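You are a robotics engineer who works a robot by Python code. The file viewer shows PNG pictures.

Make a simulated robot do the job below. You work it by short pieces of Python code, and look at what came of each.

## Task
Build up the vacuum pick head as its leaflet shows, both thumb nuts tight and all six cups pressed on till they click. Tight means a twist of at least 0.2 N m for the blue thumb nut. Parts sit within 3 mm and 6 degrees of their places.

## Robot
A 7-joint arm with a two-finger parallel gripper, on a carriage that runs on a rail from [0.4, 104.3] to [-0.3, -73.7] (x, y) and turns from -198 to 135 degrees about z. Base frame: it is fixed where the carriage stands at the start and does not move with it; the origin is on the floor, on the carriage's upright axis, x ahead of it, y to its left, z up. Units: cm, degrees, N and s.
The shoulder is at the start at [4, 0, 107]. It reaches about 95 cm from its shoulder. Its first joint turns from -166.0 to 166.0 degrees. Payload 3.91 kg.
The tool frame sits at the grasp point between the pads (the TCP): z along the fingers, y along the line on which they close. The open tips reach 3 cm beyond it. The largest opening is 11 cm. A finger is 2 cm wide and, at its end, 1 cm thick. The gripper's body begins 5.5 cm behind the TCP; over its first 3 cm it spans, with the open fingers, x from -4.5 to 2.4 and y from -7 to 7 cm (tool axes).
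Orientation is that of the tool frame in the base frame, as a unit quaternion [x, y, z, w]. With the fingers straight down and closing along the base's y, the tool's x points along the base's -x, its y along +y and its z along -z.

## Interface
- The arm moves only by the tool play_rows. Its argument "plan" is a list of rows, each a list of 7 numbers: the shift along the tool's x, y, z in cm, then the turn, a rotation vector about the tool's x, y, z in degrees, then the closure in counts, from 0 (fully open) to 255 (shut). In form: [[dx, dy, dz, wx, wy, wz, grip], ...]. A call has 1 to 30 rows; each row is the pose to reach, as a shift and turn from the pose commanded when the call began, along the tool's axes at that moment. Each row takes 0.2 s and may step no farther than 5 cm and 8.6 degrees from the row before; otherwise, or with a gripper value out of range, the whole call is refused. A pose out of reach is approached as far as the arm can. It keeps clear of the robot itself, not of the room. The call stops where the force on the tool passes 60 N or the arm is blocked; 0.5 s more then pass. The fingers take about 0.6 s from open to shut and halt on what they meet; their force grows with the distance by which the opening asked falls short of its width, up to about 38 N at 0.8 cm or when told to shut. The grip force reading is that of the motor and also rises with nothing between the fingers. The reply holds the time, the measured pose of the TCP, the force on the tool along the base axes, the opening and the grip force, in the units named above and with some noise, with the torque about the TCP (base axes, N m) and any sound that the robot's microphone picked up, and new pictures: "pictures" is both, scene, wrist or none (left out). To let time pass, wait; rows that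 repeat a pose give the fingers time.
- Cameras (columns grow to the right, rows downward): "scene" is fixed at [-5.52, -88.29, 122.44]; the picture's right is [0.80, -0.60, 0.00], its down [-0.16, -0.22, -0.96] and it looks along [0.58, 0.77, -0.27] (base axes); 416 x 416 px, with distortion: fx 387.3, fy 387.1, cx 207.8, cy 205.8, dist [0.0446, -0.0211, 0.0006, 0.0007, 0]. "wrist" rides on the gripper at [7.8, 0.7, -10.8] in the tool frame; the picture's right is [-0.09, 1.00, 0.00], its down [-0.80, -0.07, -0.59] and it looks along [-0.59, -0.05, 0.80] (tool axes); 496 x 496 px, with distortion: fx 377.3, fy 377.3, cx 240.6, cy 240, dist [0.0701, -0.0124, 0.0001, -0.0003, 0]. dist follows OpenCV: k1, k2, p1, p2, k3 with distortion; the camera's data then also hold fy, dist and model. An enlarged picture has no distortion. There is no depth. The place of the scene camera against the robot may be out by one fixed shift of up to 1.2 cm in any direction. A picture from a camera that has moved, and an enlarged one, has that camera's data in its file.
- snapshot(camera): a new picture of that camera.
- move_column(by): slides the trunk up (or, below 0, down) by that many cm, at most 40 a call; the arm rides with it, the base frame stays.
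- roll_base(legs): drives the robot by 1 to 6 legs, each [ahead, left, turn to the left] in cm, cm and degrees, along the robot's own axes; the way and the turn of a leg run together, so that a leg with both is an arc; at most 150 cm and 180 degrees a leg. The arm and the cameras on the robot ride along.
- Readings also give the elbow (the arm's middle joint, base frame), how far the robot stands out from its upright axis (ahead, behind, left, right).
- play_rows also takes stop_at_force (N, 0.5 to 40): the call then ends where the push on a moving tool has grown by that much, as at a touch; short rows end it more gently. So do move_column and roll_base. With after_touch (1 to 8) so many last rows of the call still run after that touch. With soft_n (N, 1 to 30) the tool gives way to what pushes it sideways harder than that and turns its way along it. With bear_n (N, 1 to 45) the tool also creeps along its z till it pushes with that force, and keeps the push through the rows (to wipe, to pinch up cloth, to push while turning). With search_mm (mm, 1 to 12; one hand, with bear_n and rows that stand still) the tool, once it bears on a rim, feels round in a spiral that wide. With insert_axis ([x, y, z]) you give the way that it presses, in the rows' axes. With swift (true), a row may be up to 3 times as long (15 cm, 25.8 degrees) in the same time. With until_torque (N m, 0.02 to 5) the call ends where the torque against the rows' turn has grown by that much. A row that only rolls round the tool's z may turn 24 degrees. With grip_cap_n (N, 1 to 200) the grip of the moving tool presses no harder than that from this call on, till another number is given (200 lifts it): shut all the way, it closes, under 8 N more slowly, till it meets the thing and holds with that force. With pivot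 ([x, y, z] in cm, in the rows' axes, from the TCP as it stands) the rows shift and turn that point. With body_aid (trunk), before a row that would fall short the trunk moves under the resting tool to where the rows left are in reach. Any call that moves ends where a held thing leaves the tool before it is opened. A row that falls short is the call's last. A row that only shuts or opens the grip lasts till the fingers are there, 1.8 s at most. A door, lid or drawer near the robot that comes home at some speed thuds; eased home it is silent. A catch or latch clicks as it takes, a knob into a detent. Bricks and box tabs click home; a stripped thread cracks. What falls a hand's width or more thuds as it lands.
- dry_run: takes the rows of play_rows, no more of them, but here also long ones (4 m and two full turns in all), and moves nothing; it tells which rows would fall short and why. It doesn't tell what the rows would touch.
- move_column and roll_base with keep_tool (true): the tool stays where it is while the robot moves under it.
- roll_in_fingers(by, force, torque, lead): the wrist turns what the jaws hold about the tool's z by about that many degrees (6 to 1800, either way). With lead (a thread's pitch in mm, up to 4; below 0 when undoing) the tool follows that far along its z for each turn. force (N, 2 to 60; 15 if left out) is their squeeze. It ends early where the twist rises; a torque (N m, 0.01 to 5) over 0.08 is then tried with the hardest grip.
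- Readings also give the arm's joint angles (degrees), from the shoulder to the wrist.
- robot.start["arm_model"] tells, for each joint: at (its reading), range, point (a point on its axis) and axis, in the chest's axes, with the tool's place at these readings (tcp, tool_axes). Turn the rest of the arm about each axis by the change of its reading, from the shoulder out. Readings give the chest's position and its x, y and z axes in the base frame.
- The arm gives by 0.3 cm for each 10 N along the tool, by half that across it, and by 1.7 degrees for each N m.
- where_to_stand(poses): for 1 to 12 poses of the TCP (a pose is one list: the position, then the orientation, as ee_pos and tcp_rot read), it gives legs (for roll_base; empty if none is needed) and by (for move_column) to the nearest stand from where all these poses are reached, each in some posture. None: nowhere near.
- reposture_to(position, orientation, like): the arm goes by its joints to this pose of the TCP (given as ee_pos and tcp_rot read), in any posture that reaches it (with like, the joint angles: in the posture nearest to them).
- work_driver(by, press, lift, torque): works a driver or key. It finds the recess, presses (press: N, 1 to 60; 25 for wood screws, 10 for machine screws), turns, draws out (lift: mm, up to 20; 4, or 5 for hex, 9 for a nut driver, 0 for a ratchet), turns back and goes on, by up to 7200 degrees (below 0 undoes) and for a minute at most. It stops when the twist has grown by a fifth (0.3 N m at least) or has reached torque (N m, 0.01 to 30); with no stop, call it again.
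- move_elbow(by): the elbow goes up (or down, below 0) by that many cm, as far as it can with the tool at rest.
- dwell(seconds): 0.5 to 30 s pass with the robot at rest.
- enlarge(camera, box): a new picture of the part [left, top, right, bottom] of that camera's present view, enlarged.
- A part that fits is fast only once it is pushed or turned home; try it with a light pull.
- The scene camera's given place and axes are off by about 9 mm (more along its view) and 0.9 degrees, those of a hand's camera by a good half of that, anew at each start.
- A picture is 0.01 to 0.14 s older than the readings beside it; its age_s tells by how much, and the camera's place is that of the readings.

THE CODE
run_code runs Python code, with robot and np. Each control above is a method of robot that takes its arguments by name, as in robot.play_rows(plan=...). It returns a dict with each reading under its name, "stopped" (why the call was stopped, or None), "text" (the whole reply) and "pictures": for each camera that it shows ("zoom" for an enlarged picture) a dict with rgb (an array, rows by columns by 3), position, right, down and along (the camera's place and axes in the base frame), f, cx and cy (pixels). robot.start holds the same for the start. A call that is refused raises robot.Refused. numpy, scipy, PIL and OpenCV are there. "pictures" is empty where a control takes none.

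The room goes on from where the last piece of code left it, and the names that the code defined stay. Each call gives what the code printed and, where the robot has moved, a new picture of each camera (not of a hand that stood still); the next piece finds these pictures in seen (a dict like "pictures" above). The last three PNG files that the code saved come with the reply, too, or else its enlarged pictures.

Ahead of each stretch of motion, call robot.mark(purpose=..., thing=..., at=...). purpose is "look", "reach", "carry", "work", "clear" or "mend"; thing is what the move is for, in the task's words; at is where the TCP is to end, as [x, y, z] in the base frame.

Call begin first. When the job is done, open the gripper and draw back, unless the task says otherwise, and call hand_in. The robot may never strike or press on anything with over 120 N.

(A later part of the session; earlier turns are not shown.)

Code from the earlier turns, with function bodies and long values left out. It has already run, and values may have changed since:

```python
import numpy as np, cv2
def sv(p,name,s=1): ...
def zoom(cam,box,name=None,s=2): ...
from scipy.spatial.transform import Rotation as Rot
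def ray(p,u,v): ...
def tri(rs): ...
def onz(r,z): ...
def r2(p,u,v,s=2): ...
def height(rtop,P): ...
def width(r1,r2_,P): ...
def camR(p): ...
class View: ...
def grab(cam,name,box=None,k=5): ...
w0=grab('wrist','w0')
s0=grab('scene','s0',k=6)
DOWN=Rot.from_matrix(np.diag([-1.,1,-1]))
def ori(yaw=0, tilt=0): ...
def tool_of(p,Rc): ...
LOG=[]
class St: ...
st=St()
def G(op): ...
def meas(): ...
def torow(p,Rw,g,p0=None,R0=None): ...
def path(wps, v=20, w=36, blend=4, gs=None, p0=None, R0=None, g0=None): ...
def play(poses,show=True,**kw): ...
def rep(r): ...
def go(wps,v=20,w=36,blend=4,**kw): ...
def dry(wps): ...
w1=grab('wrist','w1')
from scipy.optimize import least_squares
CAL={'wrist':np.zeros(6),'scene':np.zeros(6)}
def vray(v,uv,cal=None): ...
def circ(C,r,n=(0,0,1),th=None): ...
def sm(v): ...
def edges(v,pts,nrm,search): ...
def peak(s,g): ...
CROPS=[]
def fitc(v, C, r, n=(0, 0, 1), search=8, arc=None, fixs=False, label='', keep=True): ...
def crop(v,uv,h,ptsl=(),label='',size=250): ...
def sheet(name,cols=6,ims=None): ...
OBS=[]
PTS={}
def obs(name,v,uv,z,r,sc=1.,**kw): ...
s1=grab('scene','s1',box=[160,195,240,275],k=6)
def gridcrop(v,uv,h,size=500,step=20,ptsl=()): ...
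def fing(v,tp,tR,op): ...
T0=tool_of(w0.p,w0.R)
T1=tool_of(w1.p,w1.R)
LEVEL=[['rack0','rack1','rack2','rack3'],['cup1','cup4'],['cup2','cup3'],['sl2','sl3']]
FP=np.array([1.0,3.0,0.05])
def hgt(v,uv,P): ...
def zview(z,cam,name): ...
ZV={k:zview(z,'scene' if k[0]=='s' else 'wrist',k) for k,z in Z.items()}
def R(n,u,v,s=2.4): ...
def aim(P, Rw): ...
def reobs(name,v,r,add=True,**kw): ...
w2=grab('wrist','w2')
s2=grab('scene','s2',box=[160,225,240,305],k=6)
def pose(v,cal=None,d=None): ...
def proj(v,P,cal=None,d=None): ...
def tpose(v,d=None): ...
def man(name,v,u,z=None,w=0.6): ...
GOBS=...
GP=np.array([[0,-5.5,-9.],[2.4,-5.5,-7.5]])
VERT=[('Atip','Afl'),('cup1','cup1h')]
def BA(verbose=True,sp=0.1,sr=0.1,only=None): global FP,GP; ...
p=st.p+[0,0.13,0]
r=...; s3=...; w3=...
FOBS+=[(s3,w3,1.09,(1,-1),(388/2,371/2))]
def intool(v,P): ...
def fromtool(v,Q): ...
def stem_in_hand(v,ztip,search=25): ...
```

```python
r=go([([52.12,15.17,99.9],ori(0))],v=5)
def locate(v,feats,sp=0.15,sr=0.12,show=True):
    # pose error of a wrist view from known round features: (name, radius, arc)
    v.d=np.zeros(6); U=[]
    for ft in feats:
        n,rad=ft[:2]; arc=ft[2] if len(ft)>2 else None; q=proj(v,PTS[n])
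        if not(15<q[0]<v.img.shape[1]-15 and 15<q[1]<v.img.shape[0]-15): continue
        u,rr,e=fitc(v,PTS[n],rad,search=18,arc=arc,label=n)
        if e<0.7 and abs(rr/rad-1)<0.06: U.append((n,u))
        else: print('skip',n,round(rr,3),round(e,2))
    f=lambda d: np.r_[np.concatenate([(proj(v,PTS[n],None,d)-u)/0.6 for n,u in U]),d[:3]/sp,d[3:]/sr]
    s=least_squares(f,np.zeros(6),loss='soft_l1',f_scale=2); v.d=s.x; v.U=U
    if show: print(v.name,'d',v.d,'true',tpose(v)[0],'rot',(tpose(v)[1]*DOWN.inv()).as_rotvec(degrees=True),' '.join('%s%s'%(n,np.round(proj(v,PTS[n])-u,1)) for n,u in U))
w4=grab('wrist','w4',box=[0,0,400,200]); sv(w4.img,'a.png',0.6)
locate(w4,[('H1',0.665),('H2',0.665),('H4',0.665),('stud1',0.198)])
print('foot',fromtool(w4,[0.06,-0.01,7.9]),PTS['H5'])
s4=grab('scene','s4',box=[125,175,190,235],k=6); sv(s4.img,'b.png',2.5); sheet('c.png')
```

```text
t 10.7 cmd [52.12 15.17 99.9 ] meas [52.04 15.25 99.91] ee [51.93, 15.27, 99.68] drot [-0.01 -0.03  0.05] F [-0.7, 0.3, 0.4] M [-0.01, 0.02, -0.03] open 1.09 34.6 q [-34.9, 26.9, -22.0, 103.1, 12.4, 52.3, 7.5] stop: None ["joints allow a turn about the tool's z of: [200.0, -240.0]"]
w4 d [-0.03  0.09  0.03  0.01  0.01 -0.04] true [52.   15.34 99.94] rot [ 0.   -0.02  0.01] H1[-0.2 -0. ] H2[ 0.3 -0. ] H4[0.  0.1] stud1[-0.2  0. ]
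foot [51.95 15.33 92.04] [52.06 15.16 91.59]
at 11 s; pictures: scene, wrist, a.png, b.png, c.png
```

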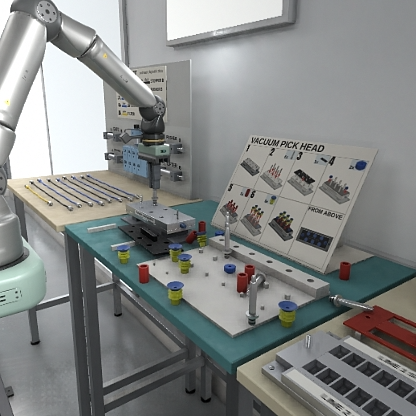

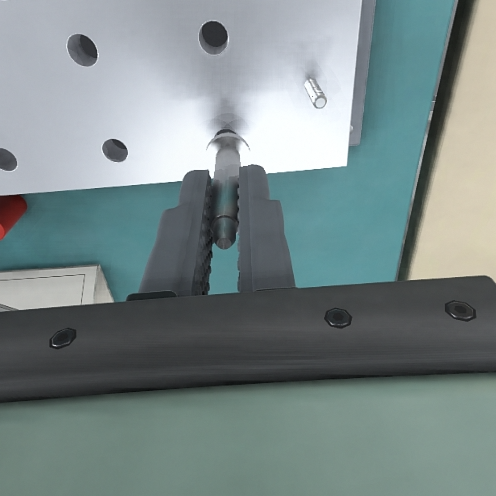

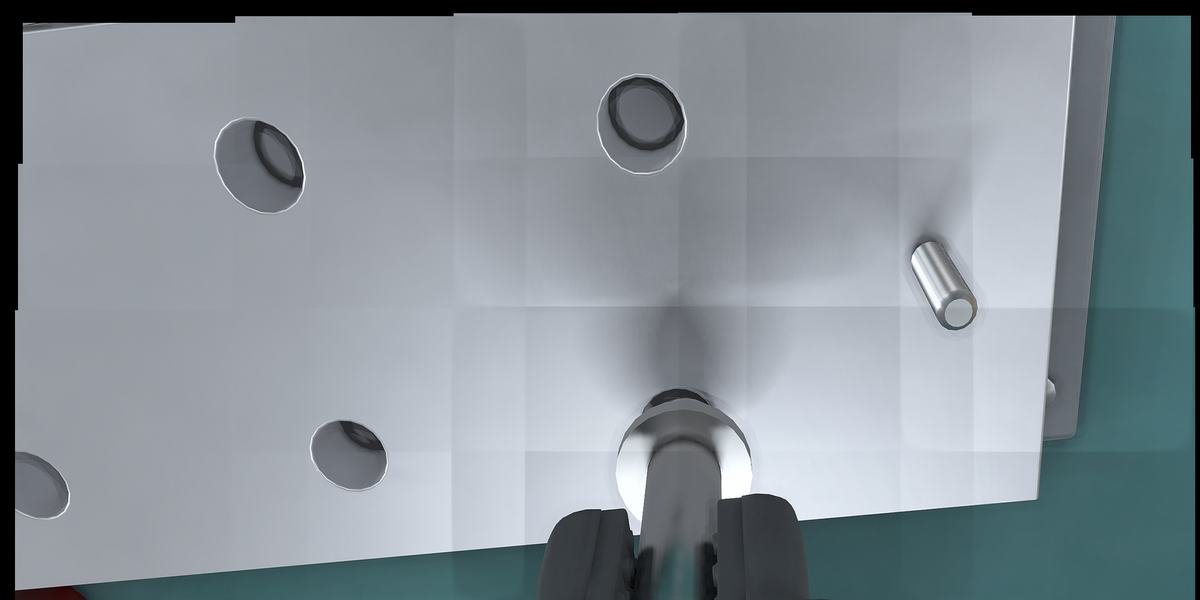

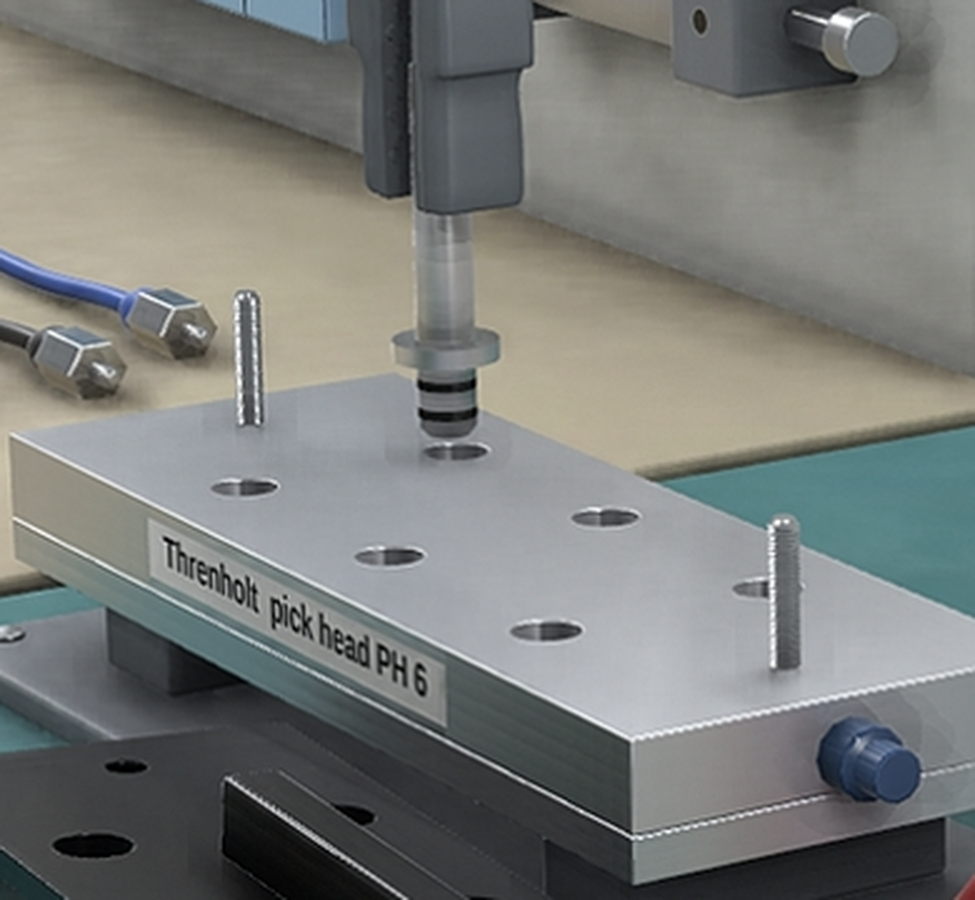

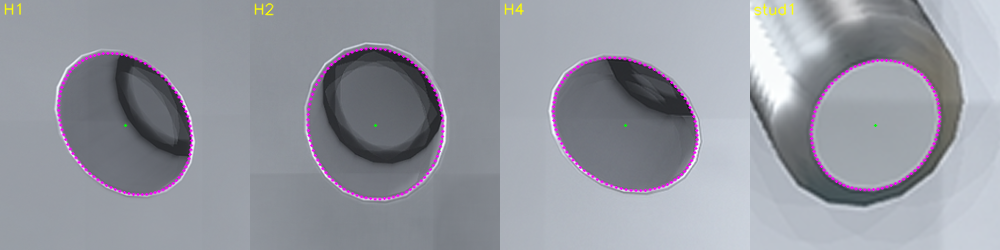

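```python
e=PTS['H5']-fromtool(w4,[0.06,-0.01,7.9]); e[2]=0
p=st.p+e
r=play([(p+[0,0,-dz],st.R,255) for dz in (0.05,0.15,0.35,0.6,0.9,1.2,1.5,1.8,2.0,2.2,2.35)],stop_at_force=8)
s5=grab('scene','s5',box=[125,175,190,235],k=6); sv(s5.img,'b.png',2.5)
```

```text
t 13.7 cmd [52.29 14.93 97.97] meas [52.29 14.93 97.97] ee [51.96, 14.93, 97.77] drot [0. 0. 0.] F [0.7, 1.0, 1.0] M [0.04, -0.01, 0.03] open 1.09 34.2 q [-35.2, 28.9, -22.9, 103.9, 14.3, 49.9, 5.6] stop: stopped in row 11: the force on the tool changed by as much as was asked; the commanded pose now lies on the row's line, as far along as the tool got ["joints allow a turn about the tool's z of: [200.0, -240.0]", "stopped in row 11: the force on the tool changed by as much as was asked; the commanded pose now lies on the row's line, as far along as the tool got"]
at 14 s; pictures: scene, wrist, b.png
```

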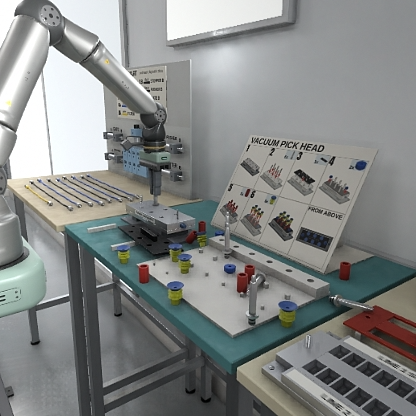

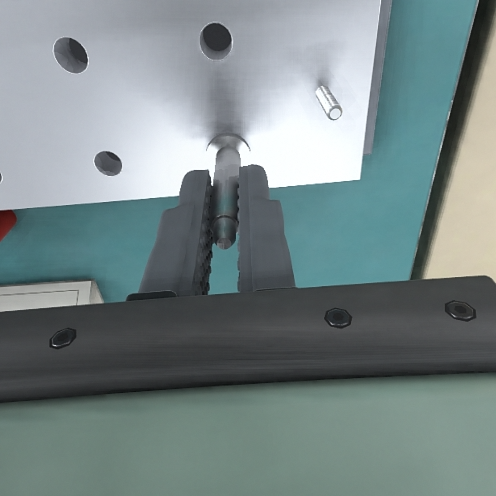

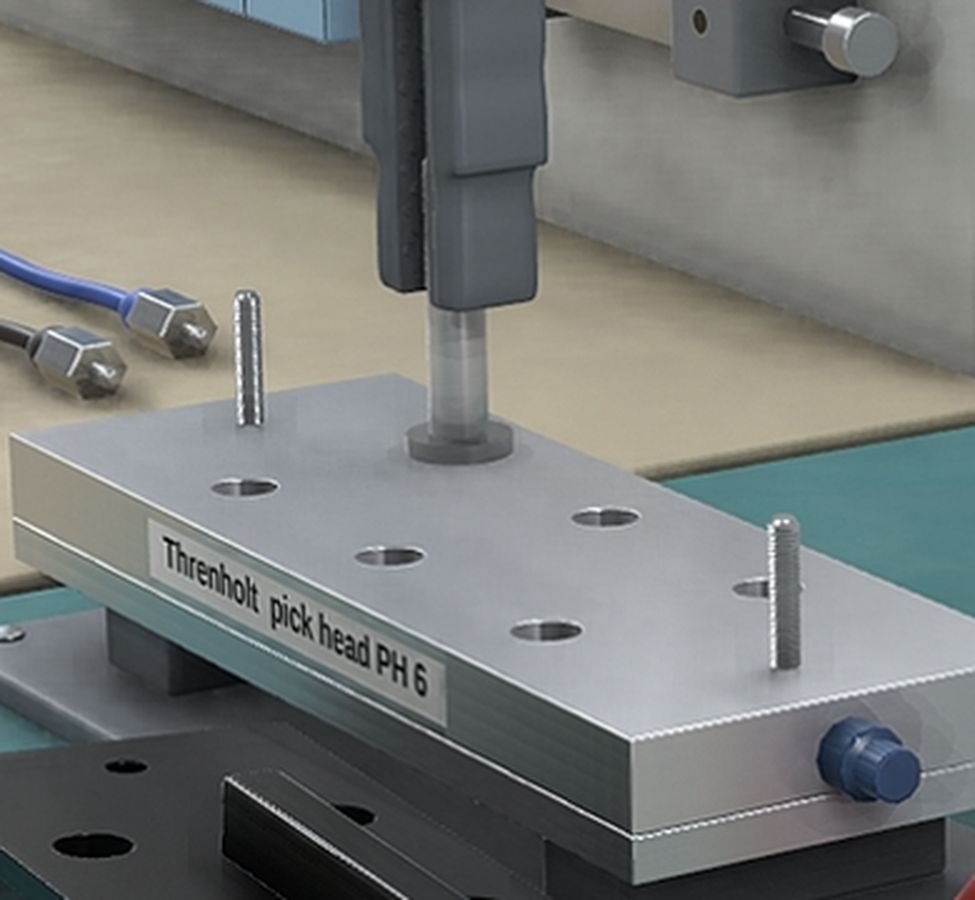

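```python
st.p=np.r_[p[:2],97.97]; st.R=ori(0)
def play(poses,show=True,**kw):
    for i in range(0,len(poses),30):
        ch=poses[i:i+30]; p0,R0,g0=st.p,st.R,st.g
        r=robot.play_rows(plan=[torow(*c) for c in ch],**kw)
        st.p,st.R,st.g=ch[-1]; st.r=r
        mp,mR=meas(); st.mp,st.mR=mp,mR
        LOG.append((st.p.copy(),st.R,mp,mR,np.array(r['ee_pos']),np.array(r['tcp_rot']),r['joint angles']))
        if kw.get('bear_n') or kw.get('soft_n') or kw.get('until_torque'): st.p,st.R=mp,mR
        elif r['stopped']:
            L=[(p0,R0,g0)]+ch; best=None
            for a,b in zip(L[:-1],L[1:]):
                d=b[0]-a[0]; t=np.clip((mp-a[0])@d/max(d@d,1e-9),0,1); q=a[0]+t*d; e=np.linalg.norm(q-mp)
                if best is None or e<best[0]: best=(e,q,a[1]*Rot.from_rotvec(t*(a[1].inv()*b[1]).as_rotvec()),b[2])
            st.p,st.R,st.g=best[1:]
        if r['stopped']: break
    if show: rep(r)
    return r
def rep(r):
    extra=[l for l in r['text'].split('\n') if not l.startswith(('time_s','ee_pos','tcp_rot','wrist_force','ft_torque','opening','finger_force','joint angles','elbow','trunk travel','robot x','stands out','chest ','joints allow'))]
    print('t',r['time_s'],'cmd',st.p,'meas',st.mp,'ee',r['ee_pos'],'drot',(st.mR*st.R.inv()).as_rotvec(degrees=True),'F',r['wrist_force'],'M',r['ft_torque'],'open',r['opening'],r['finger_force'],'q',r['joint angles'],extra if extra else r['stopped'])
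obs('Etip',s0,(753,237),95.56,0.245,.75,search=3); obs('Ftip',s0,(754,187),94.97,0.245,.75,search=3); sheet('c.png')
for n,z in (('Etip',95.56),('Ftip',94.97)):
    PTS[n]=onz(vray(s0,[o for o in OBS if o[0]==n][0][2]),z); print(n,PTS[n])
print('E foot',onz(R('s_back',808,828),86.8))
def leave(op,up,wps,v=22,w=36,blend=4,thing='stem',nxt=None,**kw):
    # open, draw back along the tool and flow on to the next hover
    robot.mark(purpose='clear',thing=thing,at=list(map(float,st.p+st.R.apply([0,0,-up]))))
    play([(st.p,st.R,G(op))],show=False)
    P=path([(st.p+st.R.apply([0,0,-up]),st.R,G(op))]+wps,v,w,blend)
    robot.mark(purpose='reach',thing=nxt or thing,at=list(map(float,P[-1][0])))
    return play(P,**kw)
F_=PTS['Ftip']
r=leave(2.6,7,[([F_[0],F_[1],104.5],ori(0),G(3.5)),([F_[0],F_[1],100.5],ori(0),G(3.5))])
w5=grab('wrist','w5'); sv(w5.img,'a.png',0.6)
```

```text
Etip s0 [1003.7   317.96] 0.154 0.41
Ftip s0 [1003.9   247.58] 0.012 0.69
Etip [ 50.75 -20.94  95.56]
Ftip [ 58.31 -11.82  94.97]
E foot [ 50.9  -20.83  86.8 ]
t 16.8 cmd [ 58.31 -11.82 100.5 ] meas [ 58.33 -11.92 100.25] ee [58.07, -11.91, 100.09] drot [-0.2   0.23  0.1 ] F [0.8, 0.0, -0.3] M [0.0, -0.04, -0.02] open 3.6 0.0 q [-6.6, 34.5, -26.9, 91.4, 17.3, 58.5, -25.4] None
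at 17 s; pictures: scene, wrist, c.png, a.png
```

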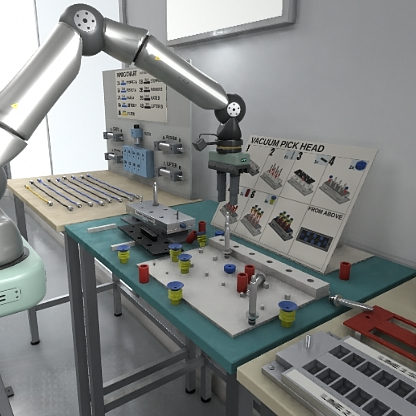

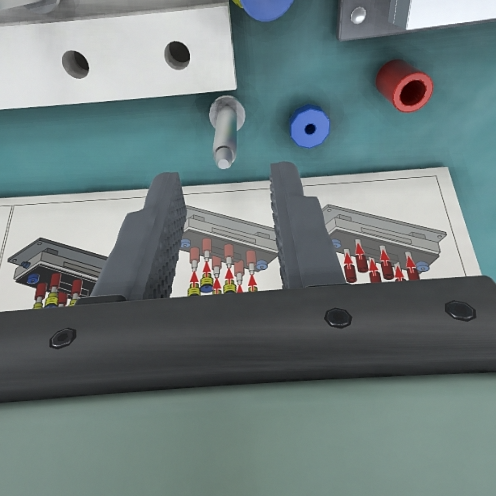

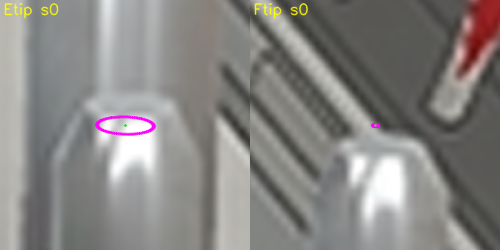

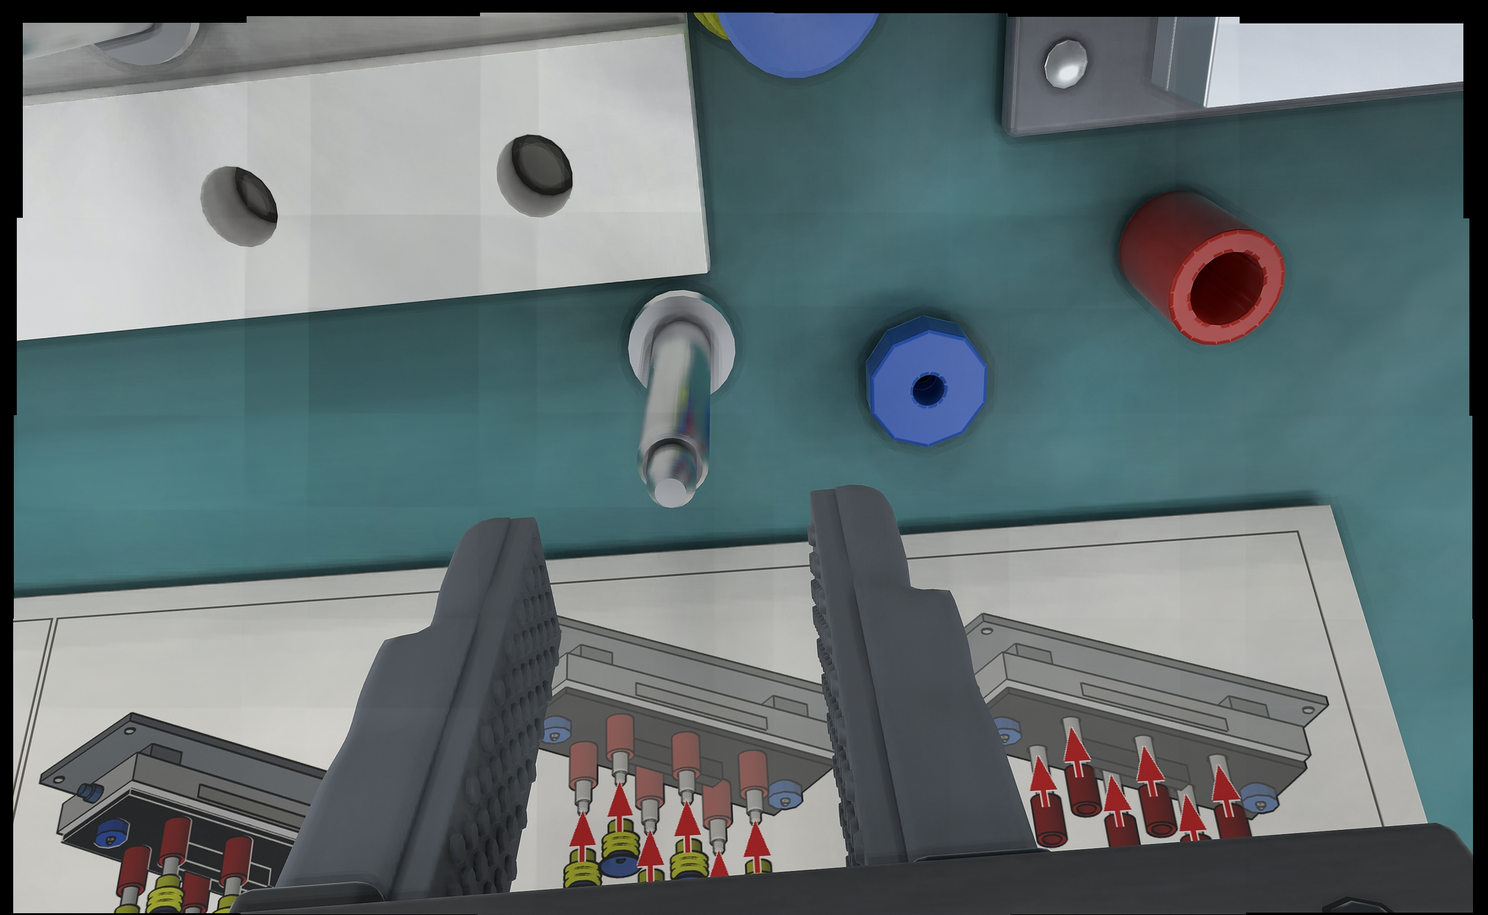

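```python
OBS[:]=[o for o in OBS if o[0] not in('Etip','Ftip')]
obs('rack4',w5,(239,206),88.65,0.68,.6); obs('rack5',w5,(535,175),88.65,0.68,.6)
obs('rack4',s0,(792,344),88.65,0.68,.75,search=4); obs('rack5',s0,(727,315),88.65,0.68,.75,search=4)
obs('Ftip',w5,(670,492),94.97,0.245,.6,search=4); obs('Ffl',w5,(681,351),88.19,1.085,.6,arc=[(140,250),(-70,40)])
obs('nut2',w5,(929,390),87.6,0.32,.6,search=4); obs('nut2',s0,(717,280),87.6,0.32,.75,search=3)
obs('sl4',w5,(1227,288),89.57,0.66,.6); obs('sl4',s0,(639,234),89.57,0.66,.75,search=4)
man('Ftip',s0,(1004.5,249.7),w=0.3)
LEVEL[0]+=['rack4','rack5']; LEVEL+=[['sl1','sl4'],['Atip','Ftip']]
sheet('a.png')
BA(only=('F','nut','sl','rack','H'))
print(onz(vray(w5,[o for o in OBS if o[0]=='Ffl'][0][2]),88.19))
```

```text
rack4 w5 [398.2  345.12] 0.697 0.25
rack5 w5 [890.79 294.28] 0.695 0.22
rack4 s0 [1056.39  458.68] 0.695 0.05
rack5 s0 [970.14 419.27] 0.693 0.08
Ftip w5 [1117.11  821.57] 0.248 0.12
Ffl w5 [1135.88  583.98] 1.09 0.23
nut2 w5 [1547.13  650.17] 0.335 0.07
nut2 s0 [955.93 373.11] 0.316 0.09
sl4 w5 [2044.32  481.54] 0.661 0.11
sl4 s0 [851.78 311.83] 0.646 0.06
wrist [ 0.57  0.22 -0.14 -0.09 -0.11  0.58] [0.03 0.04 0.05 0.1  0.1  0.05]
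scene [-0.01 -1.09  2.32  0.49  0.07 -0.56] [0.12 0.11 0.16 0.05 0.08 0.05]
finger [0.97 3.   0.08] [ 0.67 -5.66 -8.82  2.22 -5.45 -7.39] cost 13.184926997305762
w0 d [-0.01 -0.    0.07  0.   -0.01  0.03] true [ 23.48 -37.98 118.31] sd [0.06 0.06 0.07 0.06 0.06 0.05]
w1 d [ 0.   -0.08 -0.07 -0.04  0.   -0.04] true [ 30.73 -36.27  99.9 ] sd [0.05 0.05 0.05 0.06 0.06 0.05]
w2 d [ 0.03  0.05 -0.    0.03 -0.01  0.02] true [ 31.19 -36.16  94.09] sd [0.05 0.06 0.06 0.06 0.07 0.06]
w3 d [ 0.05 -0.02 -0.01  0.01 -0.   -0.02] true [ 52.46  16.07 102.15] sd [0.08 0.09 0.07 0.1  0.1  0.1 ]
w5 d [-0.09  0.04  0.01  0.01  0.02  0.01] true [ 58.24 -11.89 100.26] sd [0.08 0.07 0.07 0.1  0.1  0.08]
Ftip [ 58.15 -12.11  94.96] w5[-0.  0.] s0[-0.2  0.2]
H1 [47.27  9.14 91.58] s0[0.1 0.1] w3[ 0. -0.]
H2 [47.29 15.16 91.58] s0[-0.2 -0.1] w3[-0.  0.]
H3 [52.07  3.12 91.58] w3[ 0. -0.] s0[0.8 0.3]
H4 [52.08  9.13 91.58] s0[ 0.3 -0. ] w3[ 0. -0.]
H5 [52.1  15.15 91.58] s0[-0.  -0.2] w3[-0. -0.]
nut1 [ 46.56 -27.17  88.16] w0[ 0. -0.] s0[ 0. -0.]
nut2 [59.72 -6.99 87.55] w5[ 0. -0.] s0[ 0. -0.]
rack0 [ 54.48 -42.39  88.63] w0[ 0. -0.] s0[0. 0.]
rack1 [ 54.5  -36.79  88.63] w0[0. 0.] s0[-0.  0.]
rack2 [ 54.52 -31.2   88.63] w0[0. 0.] s0[-0.  0.]
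rack3 [ 54.53 -25.6   88.63] w0[-0.   0.1] s0[-0.1  0. ]
rack4 [ 54.55 -20.    88.63] w5[-0. -0.] s0[ 0. -0.]
rack5 [ 54.57 -14.41  88.63] w5[-0. -0.] s0[ 0. -0.]
sl1 [ 30.03 -19.11  89.56] w0[-0.   0.1] s0[-0.2  0. ]
sl2 [ 43.08 -35.06  90.15] w0[0.1 0. ] s0[-0.1  0.1] w1[-0.1  0. ]
sl3 [ 46.82 -33.05  90.15] w0[-0.  0.] s0[-0. -0.]
sl4 [57.55 -1.77 89.56] w5[ 0. -0.] s0[0.1 0. ]
[ 58.15 -12.12  88.19]
at 17 s; pictures: a.png
```

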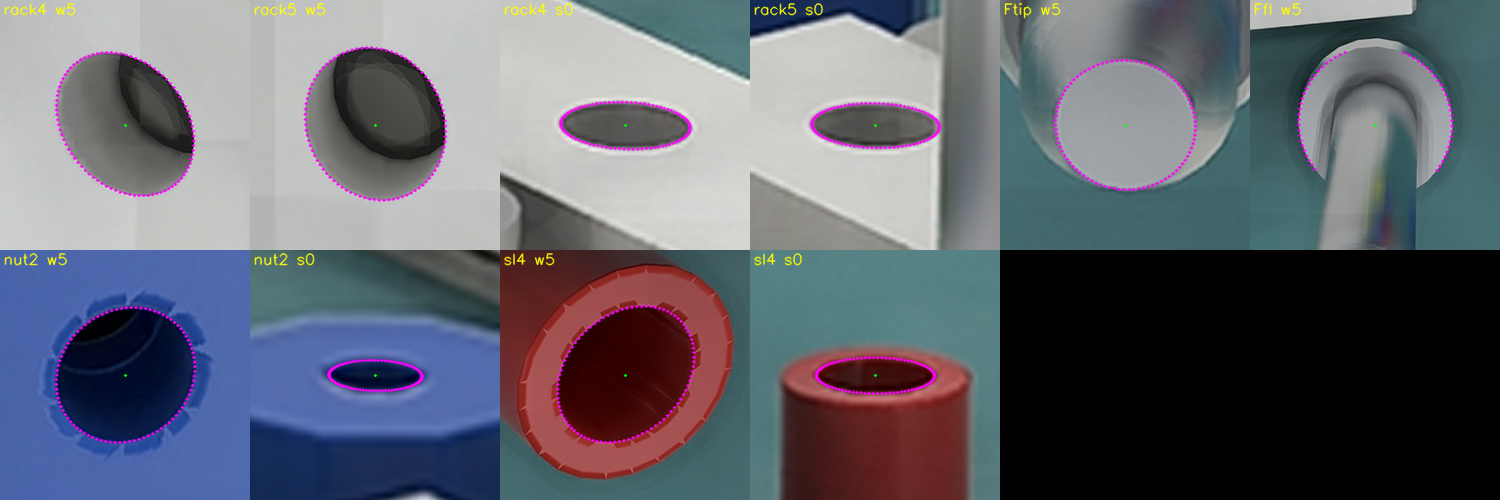

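```python
def aimv(v,P,Rw,kr=1.0):
    tp,tR=tpose(v); dr=(st.R*tR.inv()).as_rotvec()
    return np.array(P,float)+(st.p-tp), Rot.from_rotvec(kr*dr)*Rw
def close_rows(p,Rw,ops,last=255): return [(p,Rw,G(o)) for o in ops]+[(p,Rw,last)]
def pick_stem(v,P,yaw=0):
    p,Rw=aimv(v,[P[0],P[1],P[2]-0.95],ori(yaw),0.7)
    r=play(path([(p,Rw,G(2.4))],v=9)+close_rows(p,Rw,[2.0,1.6,1.2]))
    st.ztip=st.mp[2]-P[2]; st.off=st.p-st.mp; st.offR=st.R*st.mR.inv(); print('ztip',st.ztip)
    return r
r=pick_stem(w5,PTS['Ftip'])
def hv(n): return [(m,0.665) for m in n]
if 0.9<r['opening']<1.3:
    H=PTS['H4']; zt=H[2]+st.ztip+8.77+0.45
    robot.mark(purpose='carry',thing='stem',at=[H[0],H[1],zt-2])
    r=go([(st.p+[0,0,9.5],None),([H[0],H[1],zt+4],None),([H[0],H[1],zt],None)],v=18,blend=4)
    w6=grab('wrist','w6',box=[0,0,460,260]); sv(w6.img,'a.png',0.6)
    locate(w6,hv(['H0','H1','H2','H3'])); Q=stem_in_hand(w6,st.ztip); sheet('b.png')
```

```text
t 19.7 cmd [ 58.22 -12.05  94.25] meas [ 58.28 -11.99  94.24] ee [58.05, -11.97, 94.0] drot [-0.29 -0.02 -0.19] F [0.4, 0.3, 0.6] M [0.01, -0.02, 0.01] open 1.07 37.7 q [-4.9, 39.0, -24.5, 94.4, 19.6, 50.7, -27.0] ['mean force: [-0.05, -0.04, -0.11]']
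ztip -0.7163872282107633
t 22.7 cmd [ 52.08   9.13 100.09] meas [52.17  9.44 99.93] ee [51.95, 9.37, 99.71] drot [-0.22  0.09 -0.2 ] F [-0.1, -0.7, 0.0] M [0.02, 0.03, 0.0] open 1.07 38.1 q [-30.2, 25.3, -23.9, 106.1, 12.7, 51.1, 0.6] None
skip H0 0.652 1.31
w6 d [-0.07 -0.08  0.03 -0.03 -0.03 -0.06] true [52.1   9.35 99.96] rot [-0.12 -0.12 -0.33] H1[-0.1 -1.2] H2[-0.1  0.6] H3[0.2 0.4]
in hand [-0.   -0.01 -0.72] 0.249 0.09
in hand [0.04 0.01 6.06] 1.095 0.25
at 23 s; pictures: scene, wrist, a.png, b.png
```

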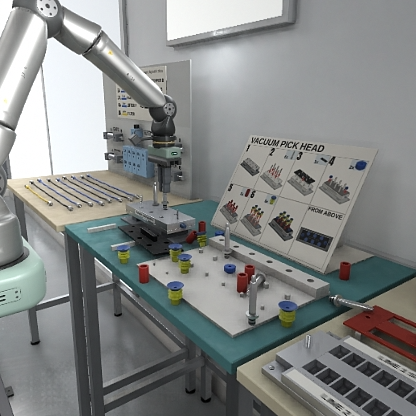

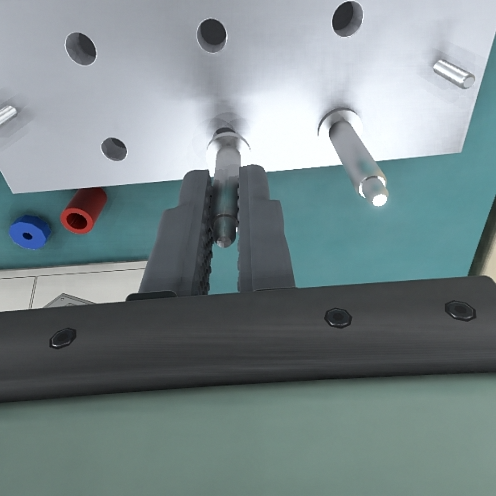

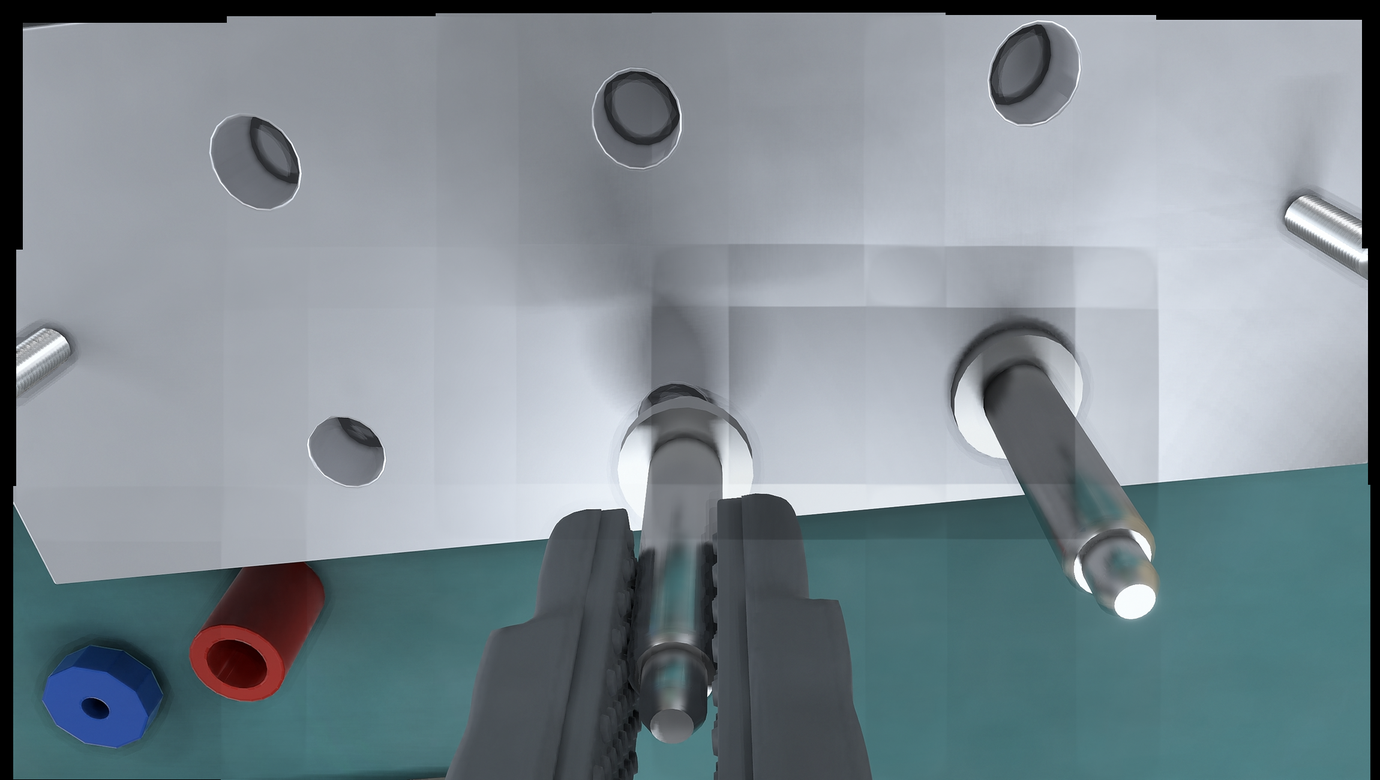

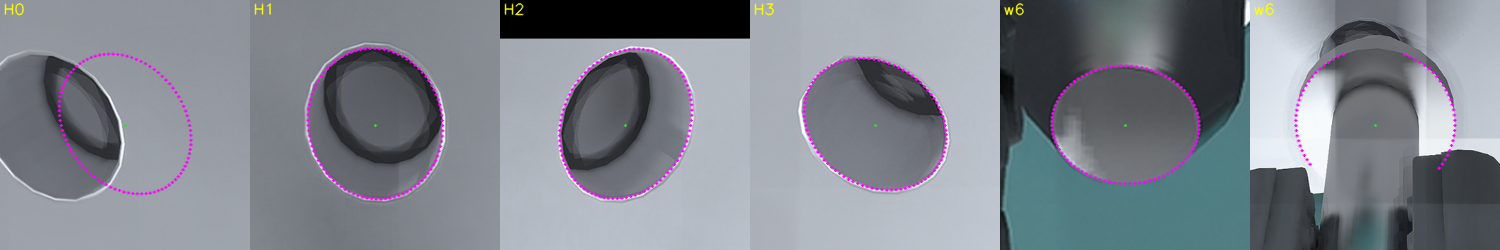

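```python
PTS['H0']=PTS['H1']+PTS['H3']-PTS['H4']
locate(w6,hv(['H0','H1','H2','H3'])); CROPS.clear()
def foot_of(Q): return Q[1]+(Q[1]-Q[0])/6.78*1.99
def insert_stem(v,Q,H,gain=1.0):
    ft=fromtool(v,foot_of(Q)); e=(H-ft)*gain; gap=ft[2]-H[2]; e[2]=0; print('foot',ft,'err',e,'gap',gap)
    p=st.p+e; tot=gap+1.57
    dzs=[0.03,0.12]+list(np.arange(0.35,tot-0.1,0.32))+[tot,tot+0.15,tot+0.3]
    r=play([(p+[0,0,-dz],st.R,255) for dz in dzs],stop_at_force=6)
    print('depth left',st.mp[2]-(tool_of(v.p,v.R)[0][2]-tot))
    return r
r=insert_stem(w6,Q,PTS['H4'])
s6=grab('scene','s6',box=[125,175,190,235],k=6); sv(s6.img,'b.png',2.5)
```

```text
w6 d [-0.07 -0.08  0.03 -0.02 -0.01 -0.04] true [52.1   9.35 99.96] rot [-0.11 -0.1  -0.31] H0[0.2 0.5] H1[-0.1 -1.6] H2[0.  0.5] H3[-0.2  0. ]
foot [52.07  9.35 91.91] err [ 0.01 -0.23  0.  ] gap 0.3218957393960977
t 25.5 cmd [52.09  8.9  97.98] meas [52.27  8.98 97.98] ee [51.88, 9.07, 98.04] drot [-0.28  0.02 -0.19] F [0.6, 0.5, -0.5] M [0.02, -0.03, 0.05] open 1.07 38.2 q [-29.3, 26.8, -23.2, 107.1, 13.6, 48.6, -0.5] ["stopped in row 10: the force on the tool changed by as much as was asked; the commanded pose now lies on the row's line, as far along as the tool got"]
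depth left -0.05869545252490127
at 26 s; pictures: scene, wrist, b.png
```

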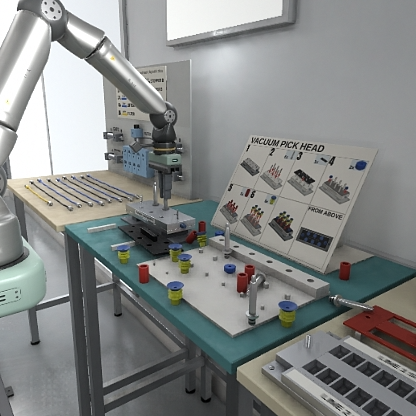

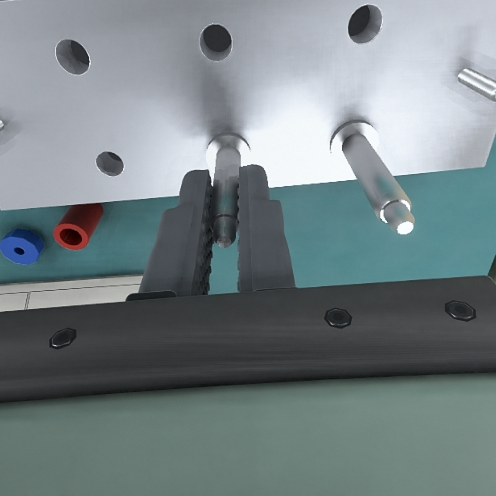

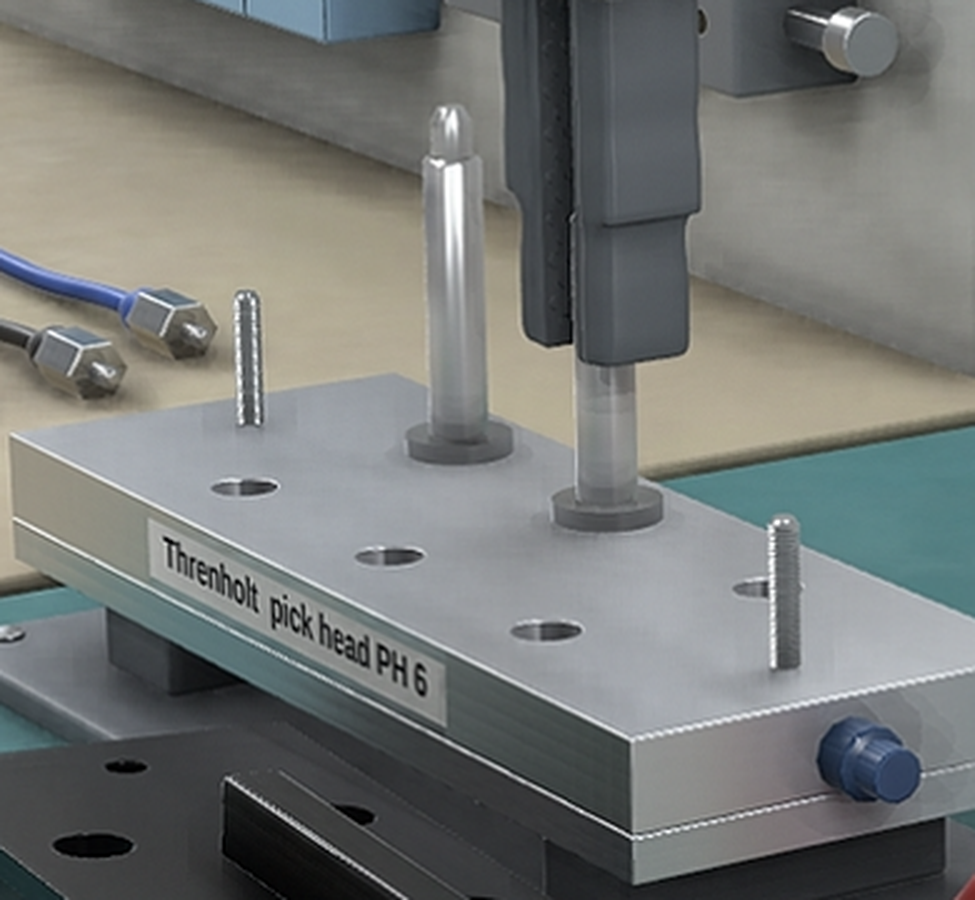

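```python
st.R=st.mR
E_=np.array([50.9,-20.83,95.55])
r=leave(2.6,7,[([E_[0],E_[1],104.5],ori(0),G(3.5)),([E_[0],E_[1],101.3],ori(0),G(3.5))])
w7=grab('wrist','w7'); sv(w7.img,'a.png',0.6)
```

```text
t 28.8 cmd [ 50.9  -20.83 101.3 ] meas [ 51.02 -20.85 101.23] ee [50.96, -20.82, 100.97] drot [0.18 0.11 0.26] F [-0.3, 0.4, 0.6] M [0.0, 0.01, -0.03] open 3.47 0.1 q [1.6, 28.6, -29.4, 100.1, 16.7, 55.7, -37.8] None
at 29 s; pictures: scene, wrist, a.png
```

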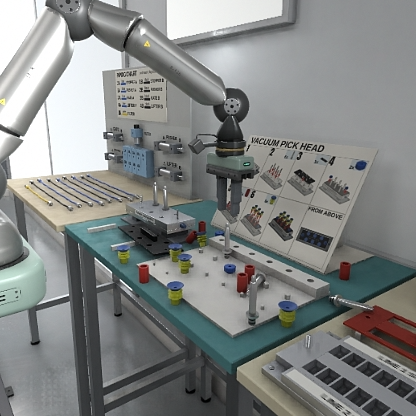

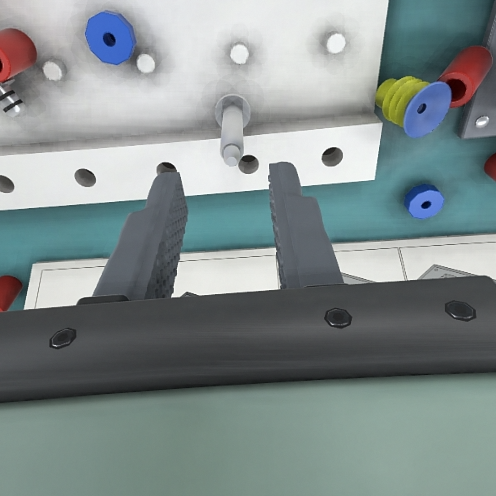

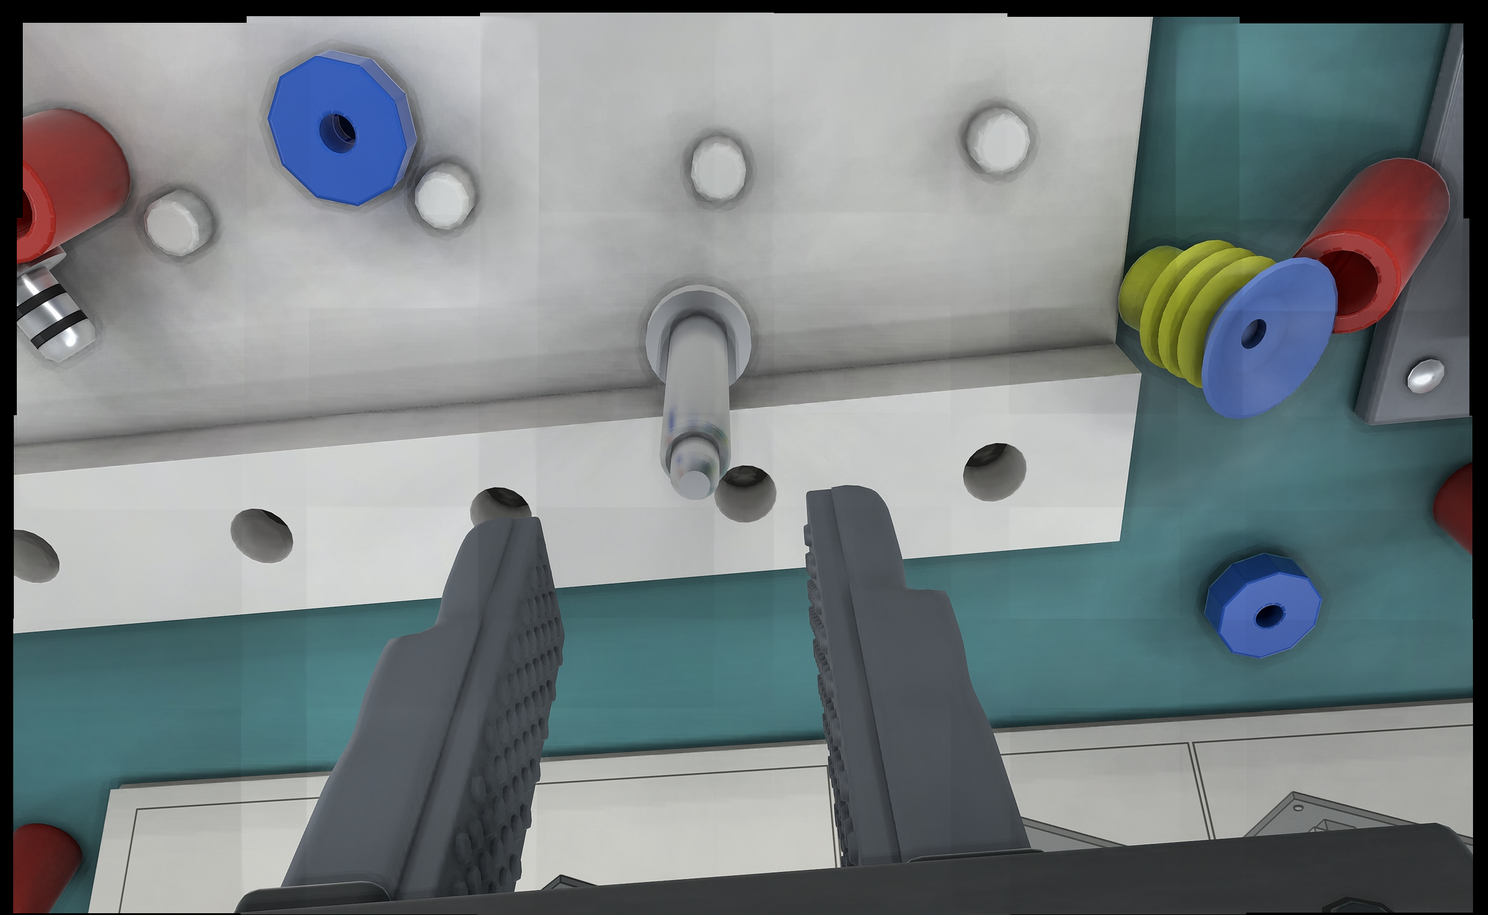

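```python
st.R=Rot.from_rotvec(np.radians([0.28,-0.02,0.19]))*ori(0)
locate(w7,[('rack2',0.695),('rack4',0.695),('rack5',0.695),('nut1',0.335),('nut2',0.335)])
for n,u in w7.U: OBS.append((n,w7,u,1.0))
obs('Etip',w7,(694,484),95.55,0.245,.6,search=4); obs('Efl',w7,(698,344),88.77,1.085,.6,arc=[(140,250),(-70,40)])
def last(n,v): return [o for o in OBS if o[0]==n and o[1] is v][0][2]
Et=onz(vray(w7,last('Etip',w7)),95.55); Ef=onz(vray(w7,last('Efl',w7)),88.77); print(Et,Ef); sheet('c.png')
assert np.linalg.norm((Et-Ef)[:2])<0.12
robot.mark(purpose='reach',thing='stem',at=[Et[0],Et[1],94.6])
r=pick_stem(w7,Et)
def carry_stem(hn,name,dy=-0.2,via=None):
    H=PTS[hn]; zt=H[2]+st.ztip+8.77+0.5
    robot.mark(purpose='carry',thing='stem',at=[H[0],H[1],zt-2])
    r=go([(np.r_[st.p[:2],104.5],None)]+(via or [])+[([H[0],H[1]+dy,zt+4.2],ori(0)),([H[0],H[1]+dy,zt],ori(0))],v=18,blend=4)
    return grab('wrist',name,box=[0,0,460,260])
if 0.9<r['opening']<1.3:
    w8=carry_stem('H3','w8'); sv(w8.img,'a.png',0.6)
    locate(w8,hv(['H0','H1'])+[('nut2',0.335),('sl4',0.66)]); Q=stem_in_hand(w8,st.ztip); sheet('b.png')
    print(PTS['H3']-fromtool(w8,foot_of(Q)))
```

```text
w7 d [ 0.05 -0.02 -0.03 -0.04  0.05 -0.03] true [ 51.08 -20.87 101.2 ] rot [0.14 0.16 0.23] rack2[1.1 0.4] rack4[0.4 0.2] rack5[-0.3  0.2] nut1[-0.6 -0.8] nut2[-0.3  0. ]
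Etip w7 [1156.96  808.9 ] 0.25 0.22
Efl w7 [1163.71  574.18] 1.093 0.25
[ 51.07 -20.7   95.55] [ 51.04 -20.7   88.77]
t 31.6 cmd [ 50.89 -20.66  94.7 ] meas [ 51.01 -20.57  94.62] ee [50.78, -20.58, 94.44] drot [-0.09 -0.02 -0.08] F [0.0, 0.1, -0.6] M [-0.04, -0.01, -0.04] open 1.08 37.3 q [3.5, 33.8, -26.5, 103.4, 19.8, 47.2, -39.6] ['mean force: [0.05, 0.07, 0.11]']
ztip -0.9303299674119927
t 34.6 cmd [52.07  2.92 99.92] meas [52.13  3.22 99.93] ee [52.01, 3.12, 99.86] drot [-0.02 -0.1  -0.07] F [-0.1, -0.4, -1.3] M [0.01, 0.0, -0.04] open 1.07 38.3 q [-23.3, 24.4, -24.3, 107.4, 12.7, 50.7, -7.0] None
w8 d [ 0.05 -0.11  0.09 -0.09  0.11 -0.23] true [ 52.18   3.11 100.02] rot [-0.1   0.01 -0.3 ] H0[0.5 1.7] H1[ 0.2 -0.8] nut2[0.2 0.1] sl4[-2.4 -0.6]
in hand [ 0.01 -0.   -0.93] 0.248 0.1
in hand [0.02 0.01 5.85] 1.093 0.36
[-0.09  0.01 -0.6 ]
at 35 s; pictures: scene, wrist, c.png, a.png, b.png
```

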